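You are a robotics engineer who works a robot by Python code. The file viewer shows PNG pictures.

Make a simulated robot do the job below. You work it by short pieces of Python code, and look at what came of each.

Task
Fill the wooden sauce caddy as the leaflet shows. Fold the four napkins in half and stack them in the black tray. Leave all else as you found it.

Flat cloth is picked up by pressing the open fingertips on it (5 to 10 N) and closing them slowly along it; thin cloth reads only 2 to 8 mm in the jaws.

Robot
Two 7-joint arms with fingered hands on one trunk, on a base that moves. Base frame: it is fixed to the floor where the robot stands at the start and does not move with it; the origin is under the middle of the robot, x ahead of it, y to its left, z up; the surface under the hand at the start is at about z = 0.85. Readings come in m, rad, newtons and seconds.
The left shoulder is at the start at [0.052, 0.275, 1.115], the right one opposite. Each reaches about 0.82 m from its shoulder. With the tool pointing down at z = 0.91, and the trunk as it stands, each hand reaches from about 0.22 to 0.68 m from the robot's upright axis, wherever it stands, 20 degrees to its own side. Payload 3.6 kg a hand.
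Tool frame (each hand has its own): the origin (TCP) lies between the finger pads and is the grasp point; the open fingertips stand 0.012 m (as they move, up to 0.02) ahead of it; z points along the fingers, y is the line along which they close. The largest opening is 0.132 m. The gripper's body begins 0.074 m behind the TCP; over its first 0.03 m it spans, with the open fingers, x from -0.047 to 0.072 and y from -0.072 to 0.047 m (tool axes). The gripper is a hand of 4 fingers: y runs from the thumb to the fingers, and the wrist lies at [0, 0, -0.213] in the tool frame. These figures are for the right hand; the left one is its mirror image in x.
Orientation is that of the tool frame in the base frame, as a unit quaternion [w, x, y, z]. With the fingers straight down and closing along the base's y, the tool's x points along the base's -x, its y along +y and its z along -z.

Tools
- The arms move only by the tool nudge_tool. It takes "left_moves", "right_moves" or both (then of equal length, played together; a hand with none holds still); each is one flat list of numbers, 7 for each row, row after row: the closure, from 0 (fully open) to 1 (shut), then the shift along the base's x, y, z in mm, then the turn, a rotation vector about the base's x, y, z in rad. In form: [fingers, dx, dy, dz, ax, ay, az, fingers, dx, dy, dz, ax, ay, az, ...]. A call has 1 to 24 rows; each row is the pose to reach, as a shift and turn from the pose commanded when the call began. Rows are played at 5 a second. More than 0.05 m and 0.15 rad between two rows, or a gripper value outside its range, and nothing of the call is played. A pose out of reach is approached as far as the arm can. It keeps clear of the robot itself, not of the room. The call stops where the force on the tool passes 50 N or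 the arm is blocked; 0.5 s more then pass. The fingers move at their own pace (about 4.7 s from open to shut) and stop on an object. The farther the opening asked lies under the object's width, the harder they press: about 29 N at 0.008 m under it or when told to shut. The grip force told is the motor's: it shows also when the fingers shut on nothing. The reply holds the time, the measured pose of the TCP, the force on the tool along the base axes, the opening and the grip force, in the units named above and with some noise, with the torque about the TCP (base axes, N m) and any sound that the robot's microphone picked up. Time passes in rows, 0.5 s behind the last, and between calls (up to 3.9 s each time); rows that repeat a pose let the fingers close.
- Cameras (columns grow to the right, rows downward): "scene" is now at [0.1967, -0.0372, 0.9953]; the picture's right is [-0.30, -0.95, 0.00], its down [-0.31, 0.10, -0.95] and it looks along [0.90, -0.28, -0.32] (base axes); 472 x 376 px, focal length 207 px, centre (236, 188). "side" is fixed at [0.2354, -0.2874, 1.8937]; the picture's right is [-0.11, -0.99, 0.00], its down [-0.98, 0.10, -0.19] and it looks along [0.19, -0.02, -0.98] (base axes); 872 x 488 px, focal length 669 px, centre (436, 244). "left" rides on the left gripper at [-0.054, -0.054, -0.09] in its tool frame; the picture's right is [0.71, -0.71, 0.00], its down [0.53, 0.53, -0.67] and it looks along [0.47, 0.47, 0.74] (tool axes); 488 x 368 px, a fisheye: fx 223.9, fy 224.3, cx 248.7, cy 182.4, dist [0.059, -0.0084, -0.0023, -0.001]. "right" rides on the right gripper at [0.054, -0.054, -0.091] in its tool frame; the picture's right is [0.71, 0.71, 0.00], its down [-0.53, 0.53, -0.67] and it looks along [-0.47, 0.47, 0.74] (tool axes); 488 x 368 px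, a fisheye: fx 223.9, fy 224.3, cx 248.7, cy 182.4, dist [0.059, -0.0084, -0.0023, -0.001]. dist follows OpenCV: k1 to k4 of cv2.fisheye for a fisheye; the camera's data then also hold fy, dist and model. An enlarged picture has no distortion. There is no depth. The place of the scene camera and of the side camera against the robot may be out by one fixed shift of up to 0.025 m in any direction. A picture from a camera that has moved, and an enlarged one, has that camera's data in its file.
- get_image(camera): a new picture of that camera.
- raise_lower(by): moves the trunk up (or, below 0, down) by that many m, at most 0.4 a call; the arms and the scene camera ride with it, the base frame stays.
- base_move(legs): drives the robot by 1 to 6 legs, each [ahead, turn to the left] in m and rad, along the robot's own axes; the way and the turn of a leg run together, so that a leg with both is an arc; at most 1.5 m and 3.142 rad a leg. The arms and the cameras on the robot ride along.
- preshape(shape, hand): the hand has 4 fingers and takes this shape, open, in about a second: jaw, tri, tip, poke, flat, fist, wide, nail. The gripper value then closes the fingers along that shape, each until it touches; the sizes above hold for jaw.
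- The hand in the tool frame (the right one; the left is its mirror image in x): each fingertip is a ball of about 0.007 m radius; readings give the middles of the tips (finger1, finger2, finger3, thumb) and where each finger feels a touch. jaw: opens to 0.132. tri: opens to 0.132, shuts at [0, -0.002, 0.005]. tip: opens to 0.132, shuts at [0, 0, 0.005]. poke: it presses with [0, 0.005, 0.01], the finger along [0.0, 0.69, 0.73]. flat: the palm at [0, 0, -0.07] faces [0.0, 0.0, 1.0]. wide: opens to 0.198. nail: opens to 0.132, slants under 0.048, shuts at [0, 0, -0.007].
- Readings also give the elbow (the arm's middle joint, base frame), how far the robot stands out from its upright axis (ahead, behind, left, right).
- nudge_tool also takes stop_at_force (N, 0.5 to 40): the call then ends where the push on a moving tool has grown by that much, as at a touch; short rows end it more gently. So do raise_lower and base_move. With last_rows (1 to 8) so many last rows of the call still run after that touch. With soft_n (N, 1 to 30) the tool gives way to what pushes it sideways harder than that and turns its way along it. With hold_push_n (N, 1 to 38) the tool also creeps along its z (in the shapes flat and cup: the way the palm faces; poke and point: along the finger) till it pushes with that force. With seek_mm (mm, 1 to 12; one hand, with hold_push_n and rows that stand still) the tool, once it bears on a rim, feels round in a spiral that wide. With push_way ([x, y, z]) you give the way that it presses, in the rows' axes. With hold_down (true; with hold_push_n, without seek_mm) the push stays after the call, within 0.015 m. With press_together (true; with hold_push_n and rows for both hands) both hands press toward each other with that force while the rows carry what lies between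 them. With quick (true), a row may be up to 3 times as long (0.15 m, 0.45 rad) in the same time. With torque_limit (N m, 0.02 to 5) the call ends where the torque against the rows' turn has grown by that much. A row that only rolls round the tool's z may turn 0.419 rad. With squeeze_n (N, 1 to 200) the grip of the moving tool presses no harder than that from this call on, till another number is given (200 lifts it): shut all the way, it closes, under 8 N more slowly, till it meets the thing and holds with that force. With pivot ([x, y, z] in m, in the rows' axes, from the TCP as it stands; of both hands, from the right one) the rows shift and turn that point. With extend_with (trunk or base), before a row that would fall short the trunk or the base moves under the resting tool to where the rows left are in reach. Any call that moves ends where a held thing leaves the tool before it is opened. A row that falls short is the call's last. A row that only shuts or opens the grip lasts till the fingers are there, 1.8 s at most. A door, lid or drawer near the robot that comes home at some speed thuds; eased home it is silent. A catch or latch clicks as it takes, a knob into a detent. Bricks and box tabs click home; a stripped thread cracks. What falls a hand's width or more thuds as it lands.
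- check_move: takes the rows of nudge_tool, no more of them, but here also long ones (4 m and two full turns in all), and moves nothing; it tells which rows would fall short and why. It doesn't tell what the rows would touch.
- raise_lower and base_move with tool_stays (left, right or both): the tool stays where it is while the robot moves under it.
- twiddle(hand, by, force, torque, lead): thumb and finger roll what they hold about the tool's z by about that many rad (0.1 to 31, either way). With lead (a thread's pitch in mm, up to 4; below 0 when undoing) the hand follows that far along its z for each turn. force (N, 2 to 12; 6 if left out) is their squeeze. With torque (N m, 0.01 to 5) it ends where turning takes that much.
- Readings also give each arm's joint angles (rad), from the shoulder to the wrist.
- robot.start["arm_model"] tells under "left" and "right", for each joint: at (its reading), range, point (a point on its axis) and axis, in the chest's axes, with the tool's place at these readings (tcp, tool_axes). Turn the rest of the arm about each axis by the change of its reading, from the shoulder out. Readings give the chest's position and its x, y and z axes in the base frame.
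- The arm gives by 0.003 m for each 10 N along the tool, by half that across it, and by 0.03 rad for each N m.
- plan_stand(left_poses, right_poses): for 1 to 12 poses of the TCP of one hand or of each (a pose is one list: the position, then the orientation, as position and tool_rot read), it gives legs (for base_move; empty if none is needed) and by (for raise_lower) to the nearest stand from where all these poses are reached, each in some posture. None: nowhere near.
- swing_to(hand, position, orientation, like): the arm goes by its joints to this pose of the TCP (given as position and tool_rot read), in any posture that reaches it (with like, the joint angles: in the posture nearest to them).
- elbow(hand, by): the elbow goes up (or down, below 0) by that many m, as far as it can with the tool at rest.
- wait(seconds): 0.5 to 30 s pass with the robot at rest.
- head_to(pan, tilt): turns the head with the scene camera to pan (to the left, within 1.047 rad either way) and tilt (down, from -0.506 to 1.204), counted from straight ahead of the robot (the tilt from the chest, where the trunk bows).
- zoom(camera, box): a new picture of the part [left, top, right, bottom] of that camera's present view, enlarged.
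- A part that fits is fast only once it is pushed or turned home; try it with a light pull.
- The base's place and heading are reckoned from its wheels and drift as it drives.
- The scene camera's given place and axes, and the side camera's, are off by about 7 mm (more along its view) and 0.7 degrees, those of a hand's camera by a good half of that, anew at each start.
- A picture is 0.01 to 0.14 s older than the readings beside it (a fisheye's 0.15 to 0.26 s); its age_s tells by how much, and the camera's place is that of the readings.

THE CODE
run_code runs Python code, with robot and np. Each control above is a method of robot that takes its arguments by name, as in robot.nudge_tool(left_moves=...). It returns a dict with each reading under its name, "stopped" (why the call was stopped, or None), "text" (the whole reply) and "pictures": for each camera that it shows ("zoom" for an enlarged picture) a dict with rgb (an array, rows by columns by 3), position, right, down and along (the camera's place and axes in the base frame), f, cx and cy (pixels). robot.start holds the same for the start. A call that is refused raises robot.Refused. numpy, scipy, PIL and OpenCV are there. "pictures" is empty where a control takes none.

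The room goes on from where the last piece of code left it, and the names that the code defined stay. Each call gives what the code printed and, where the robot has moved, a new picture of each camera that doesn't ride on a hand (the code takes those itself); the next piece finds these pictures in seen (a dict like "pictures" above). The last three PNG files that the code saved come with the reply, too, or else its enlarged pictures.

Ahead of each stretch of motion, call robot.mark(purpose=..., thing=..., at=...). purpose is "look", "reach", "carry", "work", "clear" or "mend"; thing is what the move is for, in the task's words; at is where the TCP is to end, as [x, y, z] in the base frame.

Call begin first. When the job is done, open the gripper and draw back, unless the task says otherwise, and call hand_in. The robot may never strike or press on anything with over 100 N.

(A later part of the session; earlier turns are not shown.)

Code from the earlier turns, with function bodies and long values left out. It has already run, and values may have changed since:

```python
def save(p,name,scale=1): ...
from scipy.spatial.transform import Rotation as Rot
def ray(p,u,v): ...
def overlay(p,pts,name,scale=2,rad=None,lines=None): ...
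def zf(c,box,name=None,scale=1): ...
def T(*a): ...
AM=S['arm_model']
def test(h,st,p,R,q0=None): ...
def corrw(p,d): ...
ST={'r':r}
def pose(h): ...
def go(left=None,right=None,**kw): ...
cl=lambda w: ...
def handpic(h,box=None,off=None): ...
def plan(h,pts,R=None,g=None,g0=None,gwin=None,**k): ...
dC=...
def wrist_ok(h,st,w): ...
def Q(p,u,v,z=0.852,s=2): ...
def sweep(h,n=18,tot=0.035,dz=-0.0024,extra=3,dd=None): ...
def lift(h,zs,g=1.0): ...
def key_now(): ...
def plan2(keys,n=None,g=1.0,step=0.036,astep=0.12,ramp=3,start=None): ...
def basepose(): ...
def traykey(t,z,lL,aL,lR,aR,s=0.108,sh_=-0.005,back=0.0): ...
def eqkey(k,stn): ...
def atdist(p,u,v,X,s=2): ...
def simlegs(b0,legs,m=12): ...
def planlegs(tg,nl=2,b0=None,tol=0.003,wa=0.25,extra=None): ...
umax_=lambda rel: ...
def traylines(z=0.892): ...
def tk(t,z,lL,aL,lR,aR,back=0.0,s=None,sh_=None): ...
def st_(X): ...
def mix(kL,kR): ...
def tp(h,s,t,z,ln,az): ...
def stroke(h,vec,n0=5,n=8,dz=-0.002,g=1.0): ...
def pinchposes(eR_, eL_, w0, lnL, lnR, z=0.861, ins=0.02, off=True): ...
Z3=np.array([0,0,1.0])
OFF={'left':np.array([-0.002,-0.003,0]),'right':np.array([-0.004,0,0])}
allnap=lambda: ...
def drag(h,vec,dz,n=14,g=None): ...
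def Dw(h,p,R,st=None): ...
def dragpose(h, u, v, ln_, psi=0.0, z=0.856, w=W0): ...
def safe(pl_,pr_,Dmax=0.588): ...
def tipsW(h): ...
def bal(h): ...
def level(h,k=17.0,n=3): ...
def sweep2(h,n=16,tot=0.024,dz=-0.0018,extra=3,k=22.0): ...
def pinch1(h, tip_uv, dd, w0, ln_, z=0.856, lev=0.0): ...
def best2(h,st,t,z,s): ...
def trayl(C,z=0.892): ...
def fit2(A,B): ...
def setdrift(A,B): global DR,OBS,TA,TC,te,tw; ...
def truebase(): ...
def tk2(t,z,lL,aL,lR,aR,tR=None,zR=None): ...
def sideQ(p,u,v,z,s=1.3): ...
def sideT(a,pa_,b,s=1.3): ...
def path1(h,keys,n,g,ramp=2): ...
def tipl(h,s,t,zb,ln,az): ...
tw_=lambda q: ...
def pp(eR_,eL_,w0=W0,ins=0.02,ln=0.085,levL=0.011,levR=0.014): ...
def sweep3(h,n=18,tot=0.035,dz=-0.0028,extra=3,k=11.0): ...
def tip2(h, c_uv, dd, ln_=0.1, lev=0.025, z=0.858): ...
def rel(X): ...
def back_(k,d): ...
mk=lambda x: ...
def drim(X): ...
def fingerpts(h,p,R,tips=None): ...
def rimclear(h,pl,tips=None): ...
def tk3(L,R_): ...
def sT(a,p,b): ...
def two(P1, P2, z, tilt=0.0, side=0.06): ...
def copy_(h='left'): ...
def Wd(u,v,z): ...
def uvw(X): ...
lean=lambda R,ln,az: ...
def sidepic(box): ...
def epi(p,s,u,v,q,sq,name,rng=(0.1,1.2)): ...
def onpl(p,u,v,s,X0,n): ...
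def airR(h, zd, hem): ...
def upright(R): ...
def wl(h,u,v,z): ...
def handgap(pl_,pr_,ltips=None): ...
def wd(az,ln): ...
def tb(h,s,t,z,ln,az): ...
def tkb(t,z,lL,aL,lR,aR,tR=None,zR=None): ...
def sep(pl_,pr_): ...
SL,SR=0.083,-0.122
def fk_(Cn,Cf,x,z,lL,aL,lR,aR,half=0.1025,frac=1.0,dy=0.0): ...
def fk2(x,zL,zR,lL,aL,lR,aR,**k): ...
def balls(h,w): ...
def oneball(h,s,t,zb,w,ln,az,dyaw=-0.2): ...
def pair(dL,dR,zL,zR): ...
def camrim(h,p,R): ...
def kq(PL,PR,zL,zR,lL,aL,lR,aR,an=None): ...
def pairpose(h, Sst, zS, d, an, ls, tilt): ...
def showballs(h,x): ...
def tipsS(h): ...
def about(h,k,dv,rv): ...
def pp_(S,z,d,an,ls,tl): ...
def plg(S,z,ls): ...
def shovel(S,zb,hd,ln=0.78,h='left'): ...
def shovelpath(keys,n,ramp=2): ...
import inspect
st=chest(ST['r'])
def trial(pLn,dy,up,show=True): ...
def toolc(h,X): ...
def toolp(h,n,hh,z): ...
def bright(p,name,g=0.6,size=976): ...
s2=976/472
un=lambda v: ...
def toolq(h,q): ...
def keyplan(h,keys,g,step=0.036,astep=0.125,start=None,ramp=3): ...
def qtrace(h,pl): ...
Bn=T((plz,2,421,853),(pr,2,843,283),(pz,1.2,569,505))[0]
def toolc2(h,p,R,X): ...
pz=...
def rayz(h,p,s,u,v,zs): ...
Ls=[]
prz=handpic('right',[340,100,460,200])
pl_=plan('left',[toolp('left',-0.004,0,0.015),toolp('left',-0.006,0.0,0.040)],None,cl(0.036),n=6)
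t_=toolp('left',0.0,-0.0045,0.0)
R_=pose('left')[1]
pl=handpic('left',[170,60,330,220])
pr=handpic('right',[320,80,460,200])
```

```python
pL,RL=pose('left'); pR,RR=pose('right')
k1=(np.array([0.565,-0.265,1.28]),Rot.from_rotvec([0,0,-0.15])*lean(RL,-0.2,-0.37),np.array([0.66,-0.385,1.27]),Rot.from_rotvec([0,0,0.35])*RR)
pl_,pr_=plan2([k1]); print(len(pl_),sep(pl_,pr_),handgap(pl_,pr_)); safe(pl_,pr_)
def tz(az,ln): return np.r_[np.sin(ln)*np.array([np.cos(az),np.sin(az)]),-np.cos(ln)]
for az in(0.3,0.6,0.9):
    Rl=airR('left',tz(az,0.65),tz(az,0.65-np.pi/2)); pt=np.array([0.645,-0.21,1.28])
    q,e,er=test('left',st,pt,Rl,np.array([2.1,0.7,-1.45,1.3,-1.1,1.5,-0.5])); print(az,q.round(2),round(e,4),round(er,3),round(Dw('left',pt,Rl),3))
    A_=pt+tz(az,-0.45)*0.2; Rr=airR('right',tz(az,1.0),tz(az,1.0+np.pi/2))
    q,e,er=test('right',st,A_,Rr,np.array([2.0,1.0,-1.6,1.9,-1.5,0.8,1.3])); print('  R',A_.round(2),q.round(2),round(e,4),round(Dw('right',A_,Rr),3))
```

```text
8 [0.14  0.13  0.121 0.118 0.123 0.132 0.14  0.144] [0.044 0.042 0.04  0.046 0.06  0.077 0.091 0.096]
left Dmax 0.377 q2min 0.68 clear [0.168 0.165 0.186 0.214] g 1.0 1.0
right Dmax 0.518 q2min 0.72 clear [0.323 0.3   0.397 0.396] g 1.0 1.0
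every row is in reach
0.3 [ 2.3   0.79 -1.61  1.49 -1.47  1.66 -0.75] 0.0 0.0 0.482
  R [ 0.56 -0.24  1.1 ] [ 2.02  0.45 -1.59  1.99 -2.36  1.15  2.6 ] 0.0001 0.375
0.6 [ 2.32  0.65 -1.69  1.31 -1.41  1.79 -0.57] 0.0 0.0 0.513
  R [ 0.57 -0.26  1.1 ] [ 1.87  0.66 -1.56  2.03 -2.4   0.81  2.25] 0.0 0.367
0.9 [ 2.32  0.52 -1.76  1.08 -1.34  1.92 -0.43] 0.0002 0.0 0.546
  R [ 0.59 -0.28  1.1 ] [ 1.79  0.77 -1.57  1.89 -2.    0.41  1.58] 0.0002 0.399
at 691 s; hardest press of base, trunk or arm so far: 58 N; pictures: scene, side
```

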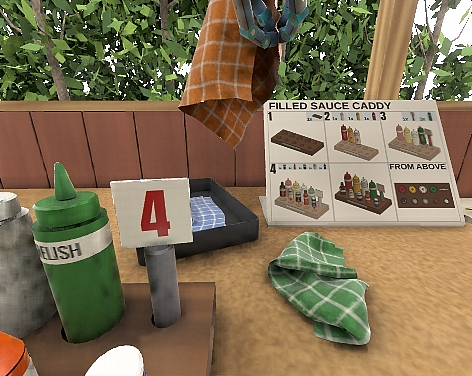

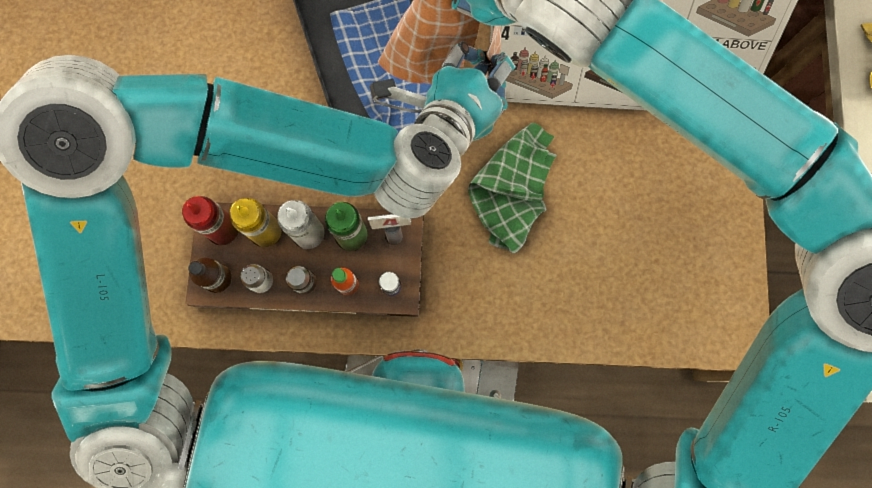

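```python
robot.mark(purpose='mend',thing='orange napkin (hem looped the wrong way)',at=list(k1[0]))
pl_+=[pl_[-1]]*5; pr_=pr_+[(cl(0.045),k1[2],k1[3])]*5
go(pl_,pr_)
az=0.6; Rl=airR('left',tz(az,0.65),tz(az,0.65-np.pi/2)); pt=np.array([0.645,-0.21,1.28])
p0,R0=pose('left'); Rm=airR('left',tz(0.0,0.65),np.array([0,-1,0.]))
pl_=keyplan('left',[(np.array([0.60,-0.22,1.295]),Rm),(pt,Rl)],1.0,astep=0.135)
Rr=airR('right',tz(0.7,0.85),tz(0.7,0.85+np.pi/2)); pw=np.array([0.50,-0.40,1.17])
p1,R1=pose('right'); pr_=plan('right',[p1-R1.apply([0,0,0.06])+[0,-0.02,0],[0.55,-0.46,1.27],pw],Rr,cl(0.045),n=len(pl_))
print(len(pl_),handgap(pl_,pr_).min(),qtrace('left',pl_)[::4].round(2),qtrace('right',pr_)[-1].round(2)); ok=safe(pl_,pr_)
pl=handpic('left'); save(pl,'a.png',2)
```

```text
left t 694.3 pos [0.5647, -0.2652, 1.2804] zdir [ 0.575 -0.452 -0.681] yaw 2.018 F [-0.8, 0.5, 0.2] w 0.0117 grip 25.2 q [2.379, 1.089, -1.607, 1.998, -1.461, 1.023, 2.026]
right t 694.3 pos [0.6599, -0.385, 1.2701] zdir [ 0.507  0.504 -0.699] yaw 1.395 F [-0.1, 0.5, -0.8] w 0.0461 grip 0.0 q [2.019, 0.827, -1.422, 1.312, -1.038, 0.972, 0.712]
left joints allow a turn about the tool's z of: [4.887, -1.222]
right joints allow a turn about the tool's z of: [3.142, -3.84]
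hardest press of base, trunk or arm so far: 58 N
stops so far: 2
21 0.098 [[ 2.38  1.08 -1.61  1.99 -1.45  1.04  1.98  0.    0.  ]
 [ 2.42  1.02 -1.62  1.88 -1.38  1.23  1.51  0.    0.  ]
 [ 2.43  0.95 -1.64  1.76 -1.36  1.41  0.96  0.    0.  ]
 [ 2.41  0.86 -1.66  1.62 -1.36  1.55  0.39  0.    0.  ]
 [ 2.37  0.74 -1.69  1.44 -1.36  1.68 -0.19  0.    0.  ]
 [ 2.34  0.65 -1.72  1.31 -1.39  1.77 -0.57  0.    0.  ]] [ 2.04  1.25 -1.58  2.27 -1.61  0.65  1.52  0.    0.  ]
left Dmax 0.513 q2min 0.65 clear [0.263 0.246 0.298 0.336] g 1.0 1.0
right Dmax 0.511 q2min 0.84 clear [0.217 0.175 0.306 0.329] g 0.66 0.66
every row is in reach
at 695 s; hardest press of base, trunk or arm so far: 58 N; pictures: scene, side, a.png
```

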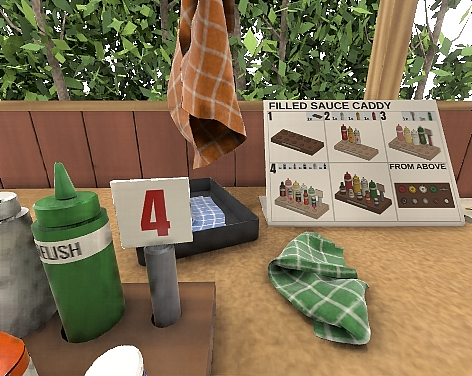

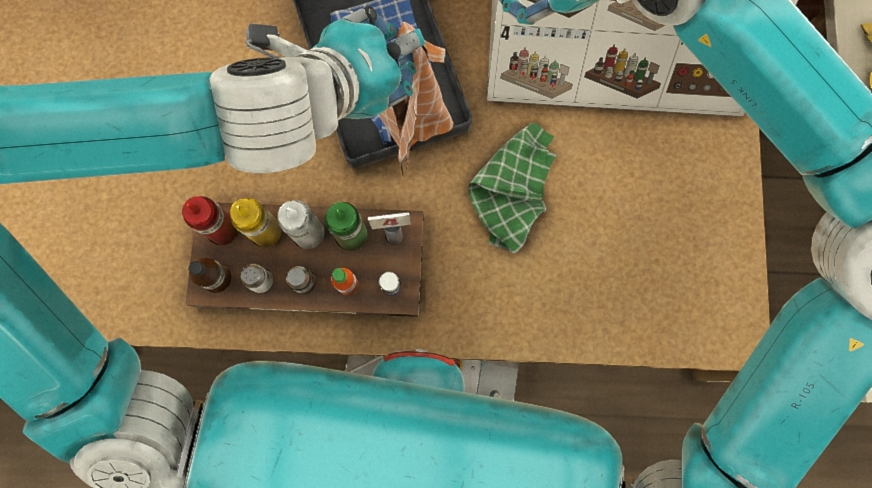

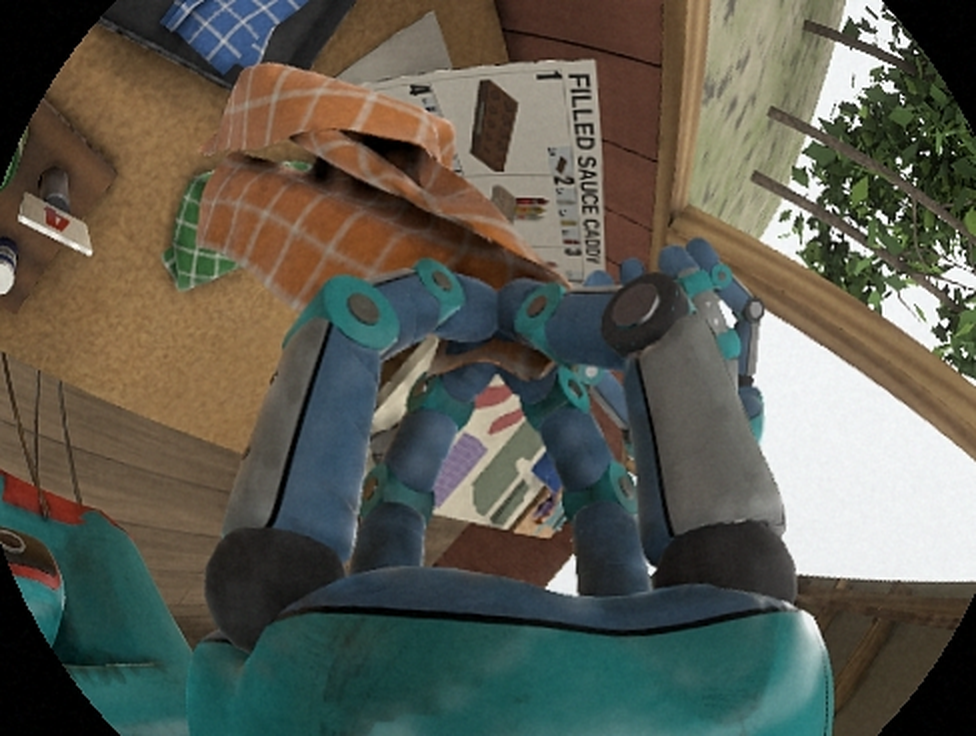

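```python
go(pl_,pr_)
robot.mark(purpose='reach',thing='corner of the orange napkin',at=[0.57,-0.26,1.1])
pl=handpic('left'); save(pl,'a.png',2)
pr=handpic('right'); save(pr,'b.png',2)
ps=corrw(zf('scene',[100,0,330,200]),dC); save(ps,'c.png',2)
```

```text
left t 703.7 pos [0.6453, -0.2104, 1.2797] zdir [ 0.497  0.339 -0.799] yaw -0.078 F [-0.2, 0.1, 0.5] w 0.0115 grip 24.9 q [2.34, 0.651, -1.709, 1.307, -1.389, 1.775, -0.581]
right t 703.7 pos [0.4995, -0.4008, 1.17] zdir [ 0.575  0.484 -0.66 ] yaw 1.283 F [-0.1, 0.3, -0.8] w 0.0461 grip 0.0 q [2.037, 1.253, -1.567, 2.272, -1.609, 0.656, 1.52]
left joints allow a turn about the tool's z of: [2.443, -3.665]
right joints allow a turn about the tool's z of: [1.396, -4.538]
hardest press of base, trunk or arm so far: 58 N
stops so far: 2
at 705 s; hardest press of base, trunk or arm so far: 58 N; pictures: scene, side, a.png, b.png, c.png
```

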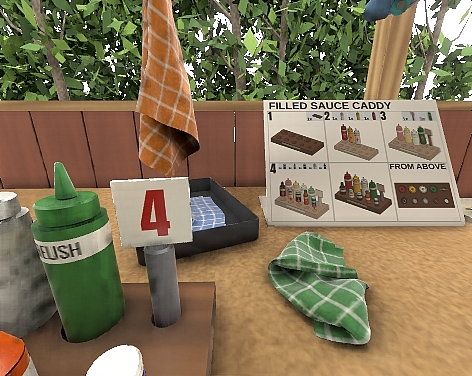

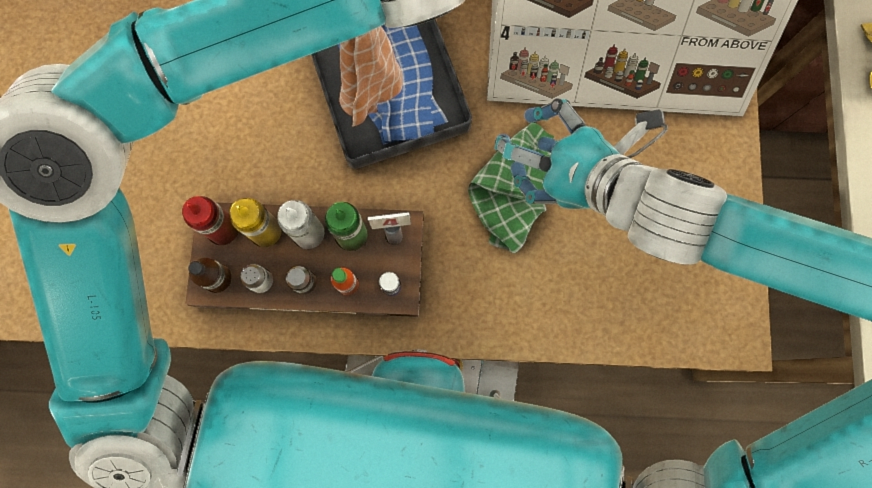

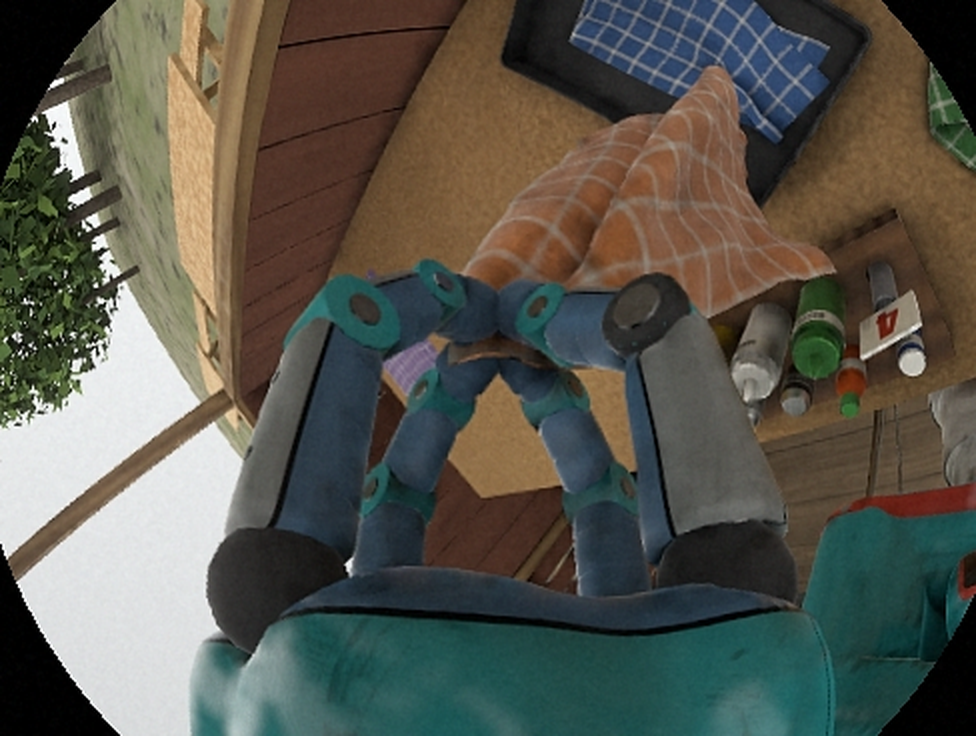

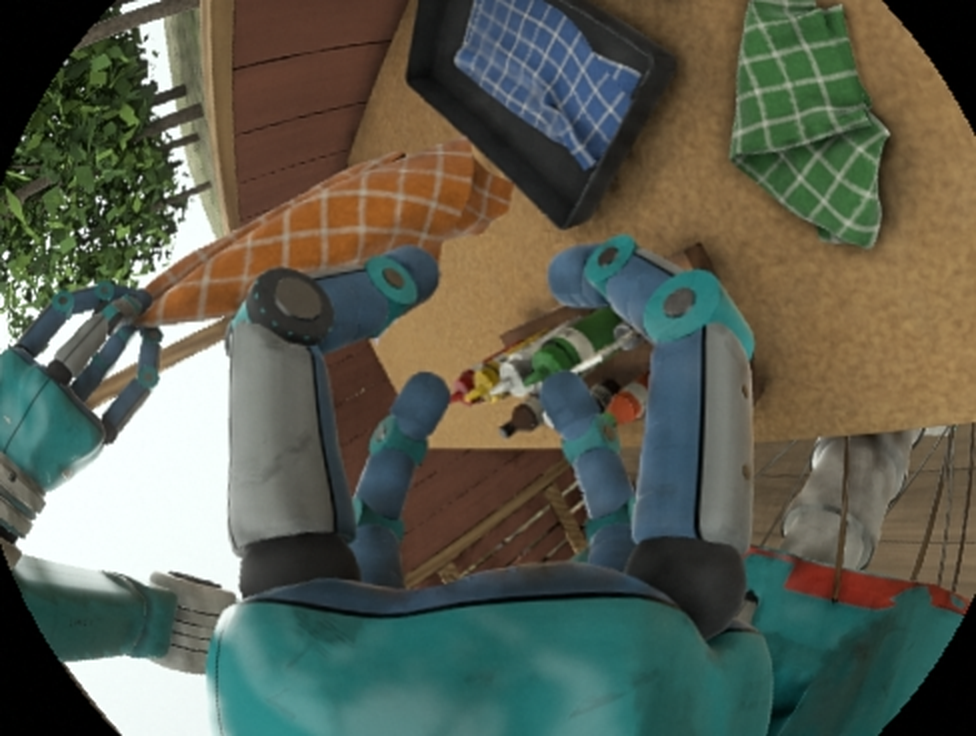

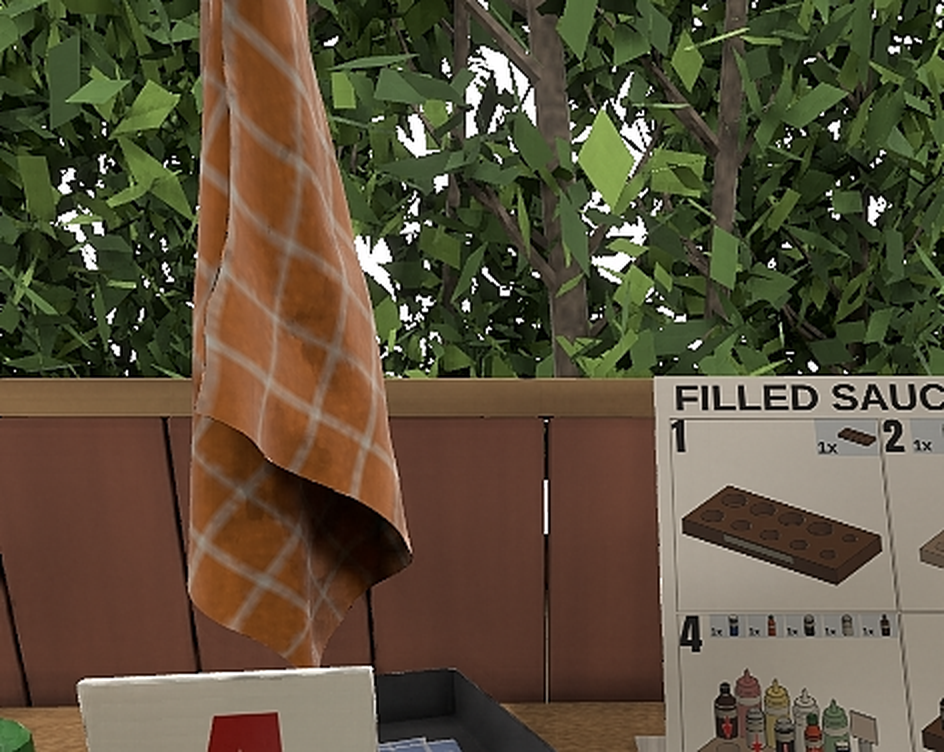

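```python
ps=corrw(zf('scene',[125,55,215,175]),dC); bright(ps,'a.png',0.8)
plz=handpic('left',[320,40,440,180]); save(plz,'b.png',2)
pz=sidepic([310,20,430,140]); save(pz,'c.png',1.4)
```

```text
at 709 s; hardest press of base, trunk or arm so far: 58 N; pictures: a.png, b.png, c.png
```

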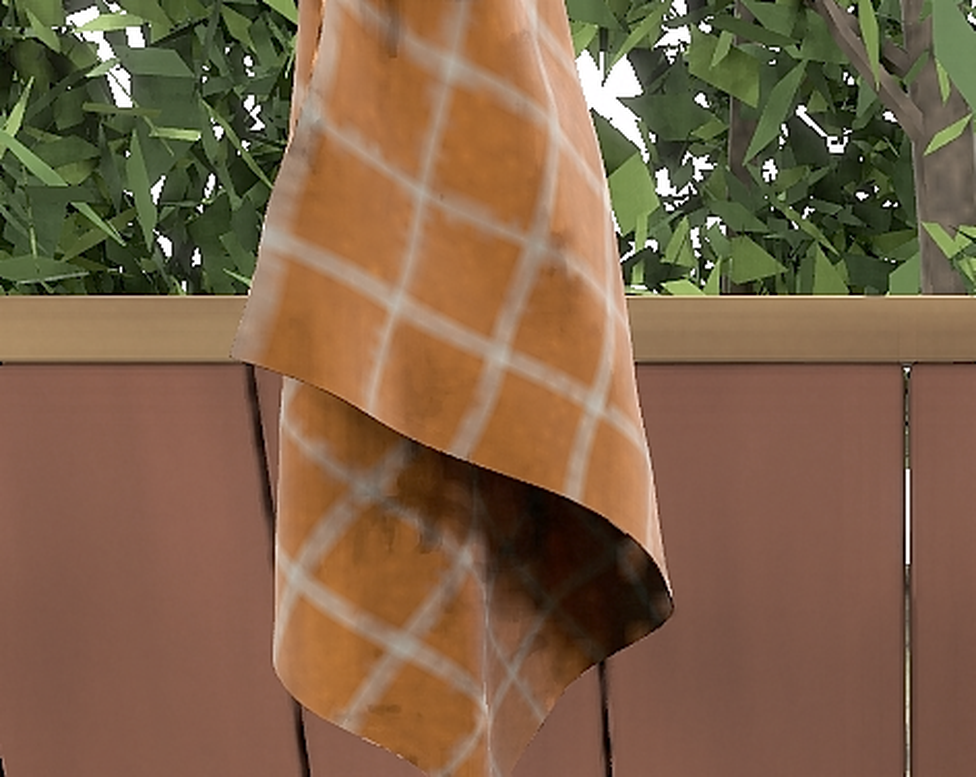

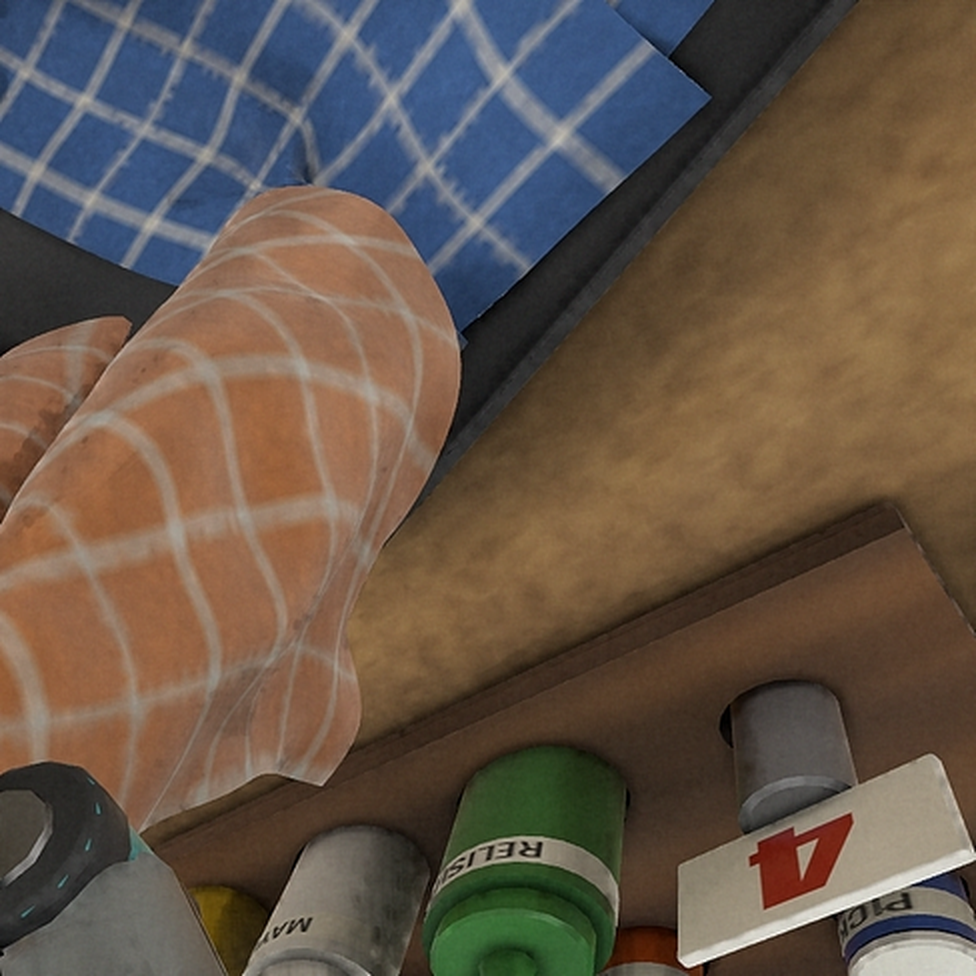

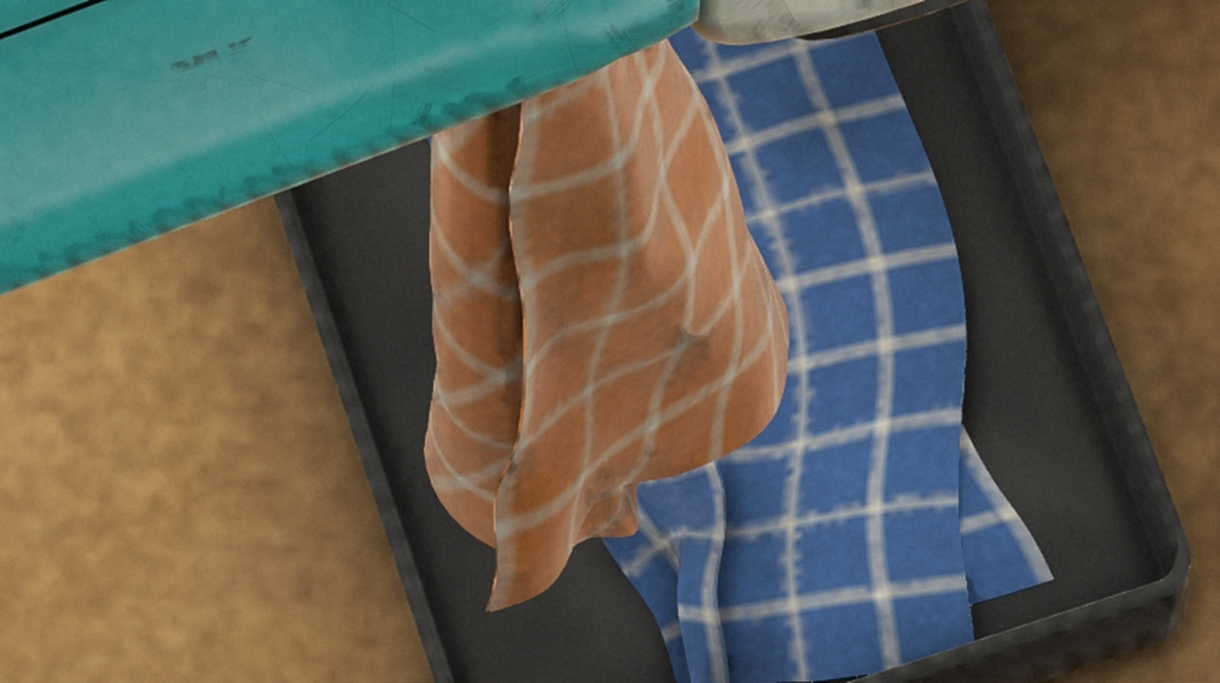

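```python
Q={}
for k,a,b in(('A',(231,357),(486,612)),('h1',(265,240),(497,530)),('h2',(305,115),(515,460)),('s1',(368,413),(573,548)),('s2',(460,455),(640,485)),('x',(397,303),(585,487)),('far',(275,665),(428,460))):
    X,e=T((ps,s2,*a),(pz,1.4,*b)); Q[k]=X; print(k,X.round(3),e)
print(T((ps,s2,231,357),(plz,2,322,786)))
print(un(Q['s1']-Q['A']),un(Q['s2']-Q['A']),un(Q['h2']-Q['A']))
```

```text
A [ 0.565 -0.191  1.073] [2.8 2.8]
h1 [ 0.576 -0.196  1.093] [2.8 2.8]
h2 [ 0.582 -0.203  1.115] [2.2 2.2]
s1 [ 0.583 -0.209  1.064] [3.2 3.2]
s2 [ 0.601 -0.223  1.056] [4.1 4.1]
x [ 0.589 -0.214  1.084] [2.6 2.6]
far [ 0.629 -0.169  1.009] [3.2 3.2]
(array([ 0.5651, -0.1885,  1.0726]), array([0.8, 0.8]))
[ 0.6644 -0.6693 -0.3327] [ 0.7034 -0.6281 -0.3326] [ 0.3668 -0.2596  0.8934]
at 709 s; hardest press of base, trunk or arm so far: 58 N; pictures: none, as the robot has not moved
```

```python
pL,RL=pose('left'); A0=Q['A']+[0,0.001,0]; sd0=un([.68,-.65,-.33]); hd0=un([.37,-.26,.89]); hd0=un(hd0-sd0*(hd0@sd0))
def tryit(pLn,dy,mis,show=True):
    Rz=Rot.from_rotvec([0,0,dy]); A=pLn+Rz.apply(A0-pL); sd=Rz.apply(sd0); hd=Rz.apply(hd0)
    zd=Rot.from_rotvec(hd*mis).apply(sd); Rr=airR('right',zd,hd)
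    pg=A+0.018*(sd+hd)-OFF['right']-Rr.apply([0,0,.005]); ap=un(sd+zd); pre=pg-ap*0.075
    pr_=plan('right',[pre+[-0.02,-0.04,0.01],pre],Rr,cl(0.055)); n=max(len(pr_),12); pr_=plan('right',[pre+[-0.02,-0.04,0.01],pre],Rr,cl(0.055),n=n)
    pl_=plan('left',[pLn],Rz*RL,1.0,n=n-3); pl_+=[pl_[-1]]*3
    fr=pr_+plan('right',[pg],Rr,cl(0.055),start=(pre,Rr)); fl=pl_+[pl_[-1]]*(len(fr)-n)
    print(dy,mis,A.round(3),zd.round(2),qtrace('left',fl)[-1].round(2),qtrace('right',fr)[-1].round(2),handgap(fl,fr).min(),(pre-zd*.213).round(2)); safe(fl,fr)
    return pl_,pr_,pg,Rr
for pLn,dy,mis in(([0.635,-0.20,1.28],0.6,0.5),([0.635,-0.20,1.28],0.8,0.5),([0.64,-0.21,1.26],0.75,0.5)): tryit(np.array(pLn),dy,mis)
```

```text
0.6 0.5 [ 0.557 -0.228  1.073] [ 0.88  0.34 -0.32] [ 2.4   0.39 -2.05  0.89 -1.07  1.96 -0.32  0.    0.  ] [ 1.83  0.43 -1.62  2.03 -2.81  1.22  2.79  0.    0.01] 0.137 [ 0.32 -0.31  1.18]
left Dmax 0.567 q2min 0.39 clear [0.295 0.264 0.365 0.325] g 1.0 1.0
right Dmax 0.368 q2min 0.43 clear [0.053 0.053 0.108 0.101] g 0.58 0.58
every row is in reach
0.8 0.5 [ 0.564 -0.243  1.073] [ 0.8   0.51 -0.32] [ 2.43  0.2  -2.52  0.65 -0.66  1.96 -0.38  0.    0.02] [ 1.34  0.5  -1.19  2.03 -2.81  1.05  2.13  0.01  0.03] 0.137 [ 0.35 -0.37  1.18]
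left Dmax 0.588 q2min 0.2 clear [0.295 0.265 0.366 0.314] g 1.0 1.0
right Dmax 0.365 q2min 0.5 clear [0.061 0.058 0.136 0.111] g 0.58 0.58
every row is in reach
0.75 0.5 [ 0.567 -0.25   1.053] [ 0.82  0.47 -0.32] [ 2.39  0.24 -2.32  0.7  -0.83  1.96 -0.32  0.    0.  ] [ 1.31  0.49 -1.23  2.03 -2.81  1.08  2.18  0.02  0.1 ] 0.137 [ 0.35 -0.37  1.16]
left Dmax 0.584 q2min 0.24 clear [0.291 0.252 0.365 0.307] g 1.0 1.0
right Dmax 0.366 q2min 0.49 clear [0.045 0.041 0.126 0.096] g 0.58 0.58
every row is in reach
at 709 s; hardest press of base, trunk or arm so far: 58 N; pictures: scene, side
```

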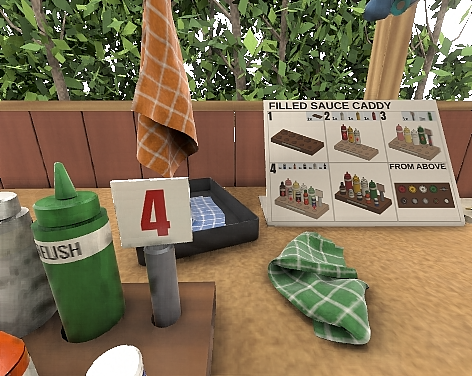

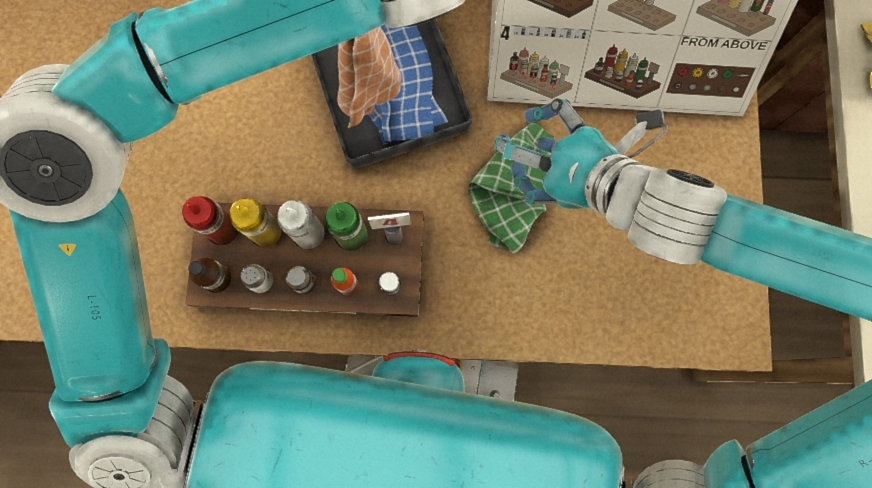

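```python
qL=np.array(ST['r']['left_joint angles']); qR=np.array(ST['r']['right_joint angles']); res=[]
def marg(h,q): 
    Rg=np.array(AM[h]['range']); return np.minimum(q-Rg[:,0],Rg[:,1]-q)
for x in(0.62,0.66,0.70):
  for y in(-0.2,-0.27,-0.34):
    for z in(1.26,1.33):
      for dy in(0.2,0.5,0.8):
        for dl in(0,0.25):
            pLn=np.array([x,y,z]); Rz=Rot.from_rotvec([0,0,dy]); Rl=Rz*Rot.from_rotvec(un(np.cross(RL.apply([0,0,1]),-Z3))*dl)*RL
            if Dw('left',pLn,Rl)>0.58: continue
            q,e,er=test('left',st,pLn,Rl,qL)
            if e>0.002 or er>0.01: continue
            A=pLn+Rz.apply(A0-pL); sd=Rz.apply(sd0); hd=Rz.apply(hd0); zd=Rot.from_rotvec(hd*0.6).apply(sd*np.cos(.12)-hd*np.sin(.12)); Rr=airR('right',zd,hd)
            q2,e,er=test('right',st,A-zd*0.03,Rr,np.array([2.3,0.8,-2.0,2.0,-2.2,0.8,2.2]))
            if e>0.002 or er>0.01: continue
            res.append((min(marg('left',q).min(),marg('right',q2).min()),x,y,z,dy,dl,q.round(2),q2.round(2)))
res.sort(key=lambda r:-r[0])
for r in res[:12]: print(np.round(r[0],2),*r[1:])
```

```text
0.05 0.66 -0.2 1.26 0.5 0.25 [ 2.23  0.53 -1.73  0.89 -1.2   1.93 -0.36] [ 1.96  0.41 -1.73  2.08 -2.7   1.16  2.95]
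0.05 0.66 -0.2 1.26 0.5 0 [ 2.28  0.44 -1.85  0.92 -1.3   1.96 -0.35] [ 1.96  0.41 -1.73  2.08 -2.7   1.16  2.95]
0.05 0.62 -0.2 1.26 0.2 0 [ 2.34  0.64 -1.74  1.37 -1.32  1.85 -0.34] [ 1.87  0.13 -1.51  1.98 -2.54  1.7   2.95]
0.05 0.62 -0.2 1.26 0.2 0.25 [ 2.28  0.7  -1.66  1.28 -1.19  1.83 -0.41] [ 1.87  0.13 -1.51  1.98 -2.54  1.7   2.95]
0.05 0.62 -0.2 1.26 0.5 0 [ 2.34  0.51 -1.83  1.14 -1.22  1.96 -0.2 ] [ 1.93  0.4  -1.67  2.2  -2.7   1.31  2.95]
0.05 0.62 -0.2 1.26 0.5 0.25 [ 2.28  0.62 -1.71  1.13 -1.14  1.92 -0.2 ] [ 1.93  0.4  -1.67  2.2  -2.7   1.31  2.95]
0.05 0.62 -0.2 1.26 0.8 0 [ 2.43  0.32 -2.24  0.87 -0.85  1.96 -0.18] [ 1.66  0.69 -1.54  2.23 -2.81  0.9   2.53]
0.05 0.62 -0.2 1.26 0.8 0.25 [ 2.32  0.53 -1.87  0.96 -0.99  1.96 -0.03] [ 1.66  0.69 -1.54  2.23 -2.81  0.9   2.53]
0.05 0.62 -0.2 1.33 0.2 0 [ 2.42  0.59 -1.73  1.13 -1.32  1.95 -0.53] [ 2.09  0.23 -1.45  1.99 -2.32  1.6   2.95]
0.05 0.62 -0.2 1.33 0.2 0.25 [ 2.37  0.62 -1.67  1.   -1.18  1.96 -0.59] [ 2.09  0.23 -1.45  1.99 -2.32  1.6   2.95]
0.05 0.62 -0.2 1.33 0.5 0 [ 2.51  0.39 -2.13  0.86 -1.    1.96 -0.49] [ 2.16  0.51 -1.64  2.2  -2.49  1.18  2.95]
0.05 0.62 -0.2 1.33 0.5 0.25 [ 2.47  0.48 -2.03  0.8  -0.91  1.96 -0.48] [ 2.16  0.51 -1.64  2.2  -2.49  1.18  2.95]
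at 709 s; hardest press of base, trunk or arm so far: 58 N; pictures: none, as the robot has not moved
```

```python
zl=tz(0.8,0.6); Rl=airR('left',zl,tz(1.85+np.pi,1.0)); pLn=np.array([0.635,-0.215,1.285])
print(Rl.apply(-np.array([-1,1,0])/2**.5).round(2),(Rl*RL.inv()).as_rotvec().round(2))
pl_=plan('left',[pLn],Rl,1.0,astep=0.11); print(len(pl_),qtrace('left',pl_)[-1].round(2))
if safe(pl_,None):
    robot.mark(purpose='carry',thing='orange napkin (turn its free corner to the right hand)',at=list(pLn))
    go(pl_+[pl_[-1]]*2,None)
    pl=handpic('left'); save(pl,'a.png',2)
    pr=handpic('right'); save(pr,'b.png',2)
    ps=corrw(zf('scene',[100,0,330,200]),dC); save(ps,'c.png',2)
```

```text
[ 0.15 -0.91 -0.38] [-0.41 -0.29  0.88]
12 [ 2.37  0.56 -1.78  1.15 -1.27  1.85  0.36  0.    0.  ]
left Dmax 0.537 q2min 0.56 clear [0.295 0.268 0.366 0.335] g 1.0 1.0
every row is in reach
left t 711.4 pos [0.6352, -0.215, 1.2855] zdir [ 0.394  0.406 -0.825] yaw 0.851 F [-0.5, -0.2, 0.3] w 0.0114 grip 25.3 q [2.407, 0.55, -1.848, 1.143, -1.218, 1.817, 0.351]
left joints allow a turn about the tool's z of: [3.316, -2.793]
hardest press of base, trunk or arm so far: 58 N
stops so far: 2
at 712 s; hardest press of base, trunk or arm so far: 58 N; pictures: scene, side, a.png, b.png, c.png
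```

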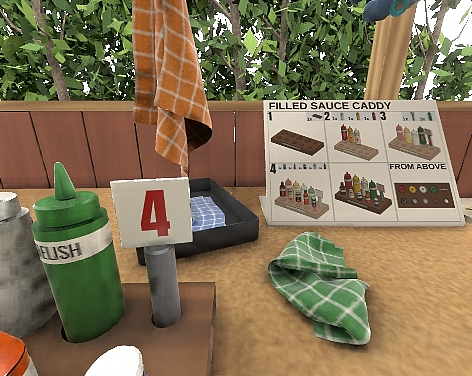

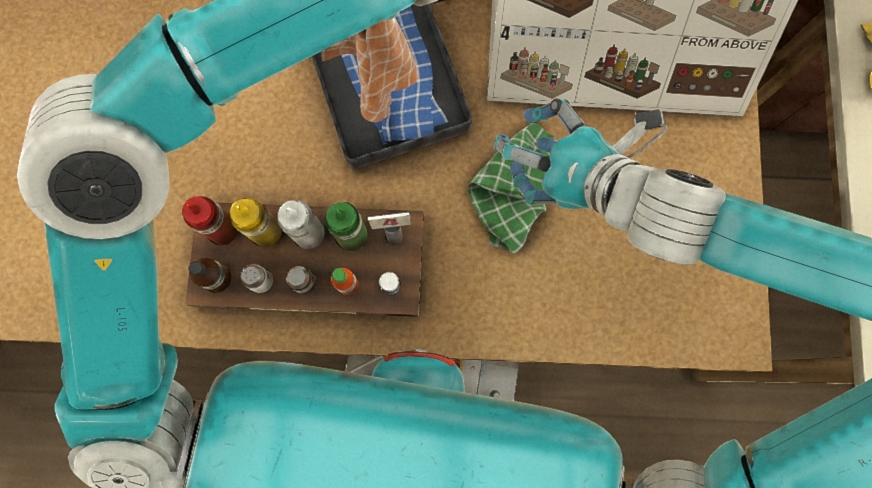

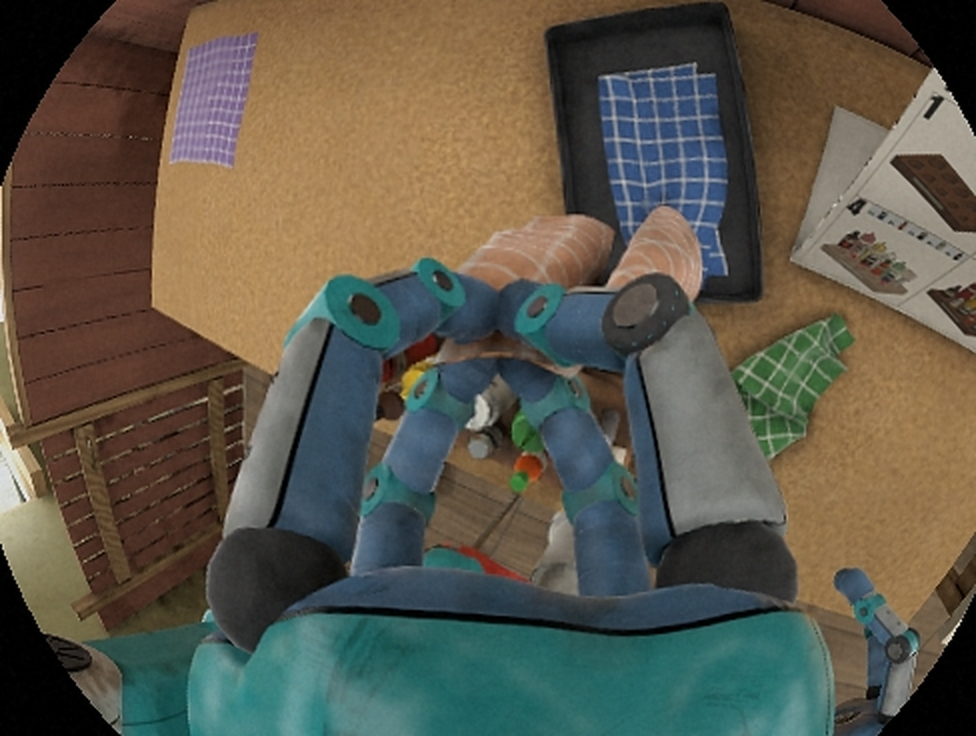

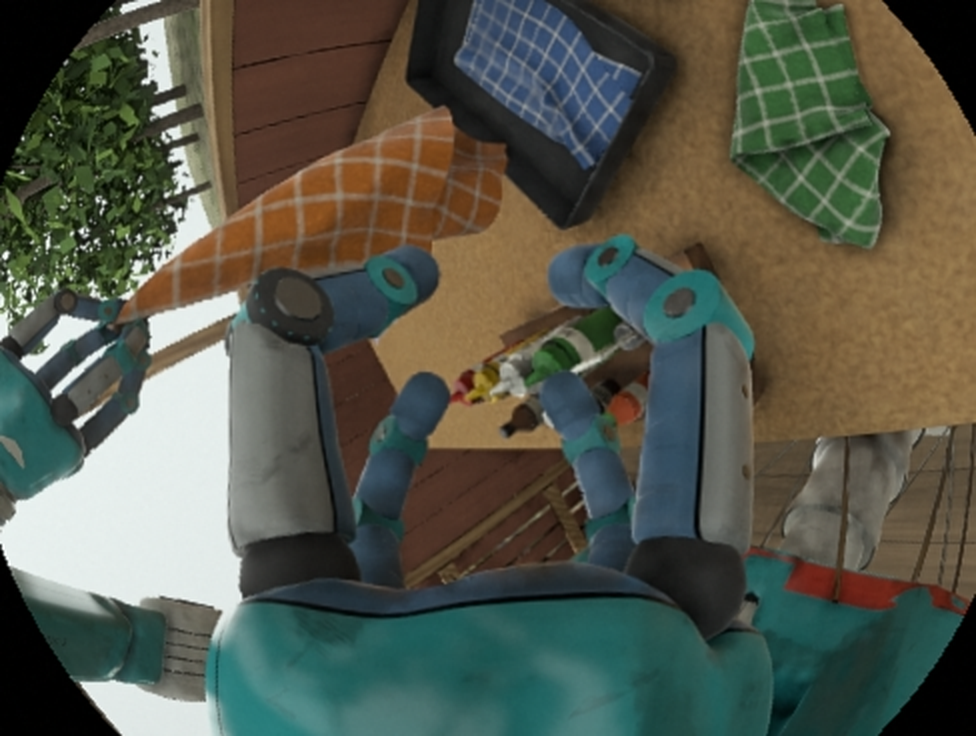

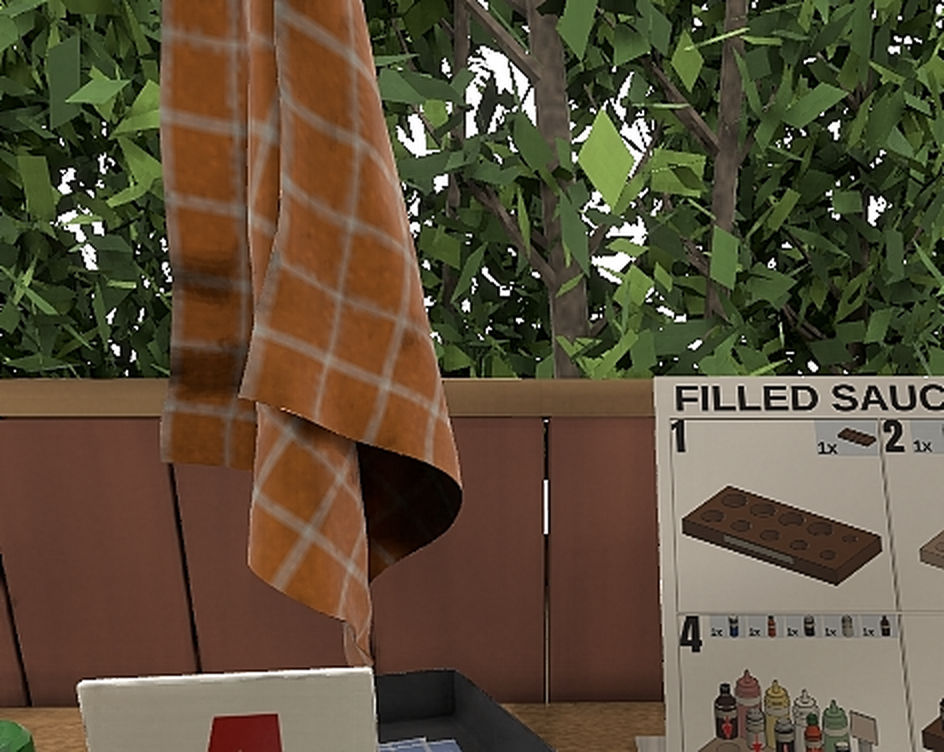

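```python
ps=corrw(zf('scene',[135,55,225,175]),dC); bright(ps,'a.png',0.8)
pz=sidepic([320,20,440,140]); save(pz,'c.png',1.4)
for A_ in([0.585,-0.235,1.08],[0.60,-0.27,1.12],[0.56,-0.24,1.15]):
  for az in(0.3,0.55,0.8):
    for el in(0.35,0.55):
        zd=tz(az,np.pi/2-el); Rr=airR('right',zd,Z3); p=np.array(A_)
        pr_=plan('right',[p-zd*0.08,p],Rr,cl(0.06)); Qt=qtrace('right',pr_)
        print(A_,az,el,Qt[-1].round(2),Qt[:,7].max().round(3))
```

```text
[0.585, -0.235, 1.08] 0.3 0.35 [ 1.81  0.4  -1.6   1.99 -2.78  1.28  2.66  0.    0.  ] 0.0
[0.585, -0.235, 1.08] 0.3 0.55 [ 1.93  0.42 -1.6   1.92 -2.45  1.13  2.57  0.    0.  ] 0.0
[0.585, -0.235, 1.08] 0.55 0.35 [ 1.54  0.52 -1.39  2.02 -2.81  1.02  2.28  0.01  0.03] 0.006
[0.585, -0.235, 1.08] 0.55 0.55 [ 1.83  0.54 -1.56  1.95 -2.49  0.89  2.33  0.    0.  ] 0.0
[0.585, -0.235, 1.08] 0.8 0.35 [ 1.55  0.63 -1.43  1.97 -2.78  0.63  2.15  0.    0.  ] 0.0
[0.585, -0.235, 1.08] 0.8 0.55 [ 1.76  0.63 -1.53  1.91 -2.37  0.6   2.    0.    0.  ] 0.0
[0.6, -0.27, 1.12] 0.3 0.35 [ 1.85  0.55 -1.56  2.03 -2.7   1.19  2.59  0.    0.  ] 0.0
[0.6, -0.27, 1.12] 0.3 0.55 [ 1.98  0.56 -1.59  1.94 -2.35  1.04  2.47  0.    0.  ] 0.0
[0.6, -0.27, 1.12] 0.55 0.35 [ 1.71  0.68 -1.47  2.04 -2.74  0.88  2.36  0.    0.  ] 0.0
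[0.6, -0.27, 1.12] 0.55 0.55 [ 1.89  0.67 -1.55  1.95 -2.35  0.79  2.21  0.    0.  ] 0.0
[0.6, -0.27, 1.12] 0.8 0.35 [ 1.61  0.76 -1.4   1.97 -2.59  0.53  2.03  0.    0.  ] 0.0
[0.6, -0.27, 1.12] 0.8 0.55 [ 1.84  0.74 -1.55  1.89 -2.13  0.5   1.81  0.    0.  ] 0.0
[0.56, -0.24, 1.15] 0.3 0.35 [ 2.02  0.5  -1.56  2.09 -2.57  1.27  2.69  0.    0.  ] 0.0
[0.56, -0.24, 1.15] 0.3 0.55 [ 2.13  0.52 -1.57  2.   -2.24  1.1   2.56  0.    0.  ] 0.0
[0.56, -0.24, 1.15] 0.55 0.35 [ 1.86  0.63 -1.48  2.12 -2.66  1.    2.47  0.    0.  ] 0.0
[0.56, -0.24, 1.15] 0.55 0.55 [ 2.02  0.64 -1.53  2.03 -2.28  0.87  2.31  0.    0.  ] 0.0
[0.56, -0.24, 1.15] 0.8 0.35 [ 1.73  0.73 -1.41  2.08 -2.6   0.66  2.18  0.    0.  ] 0.0
[0.56, -0.24, 1.15] 0.8 0.55 [ 1.94  0.72 -1.51  1.99 -2.16  0.6   1.96  0.    0.  ] 0.0
at 712 s; hardest press of base, trunk or arm so far: 58 N; pictures: a.png, c.png
```

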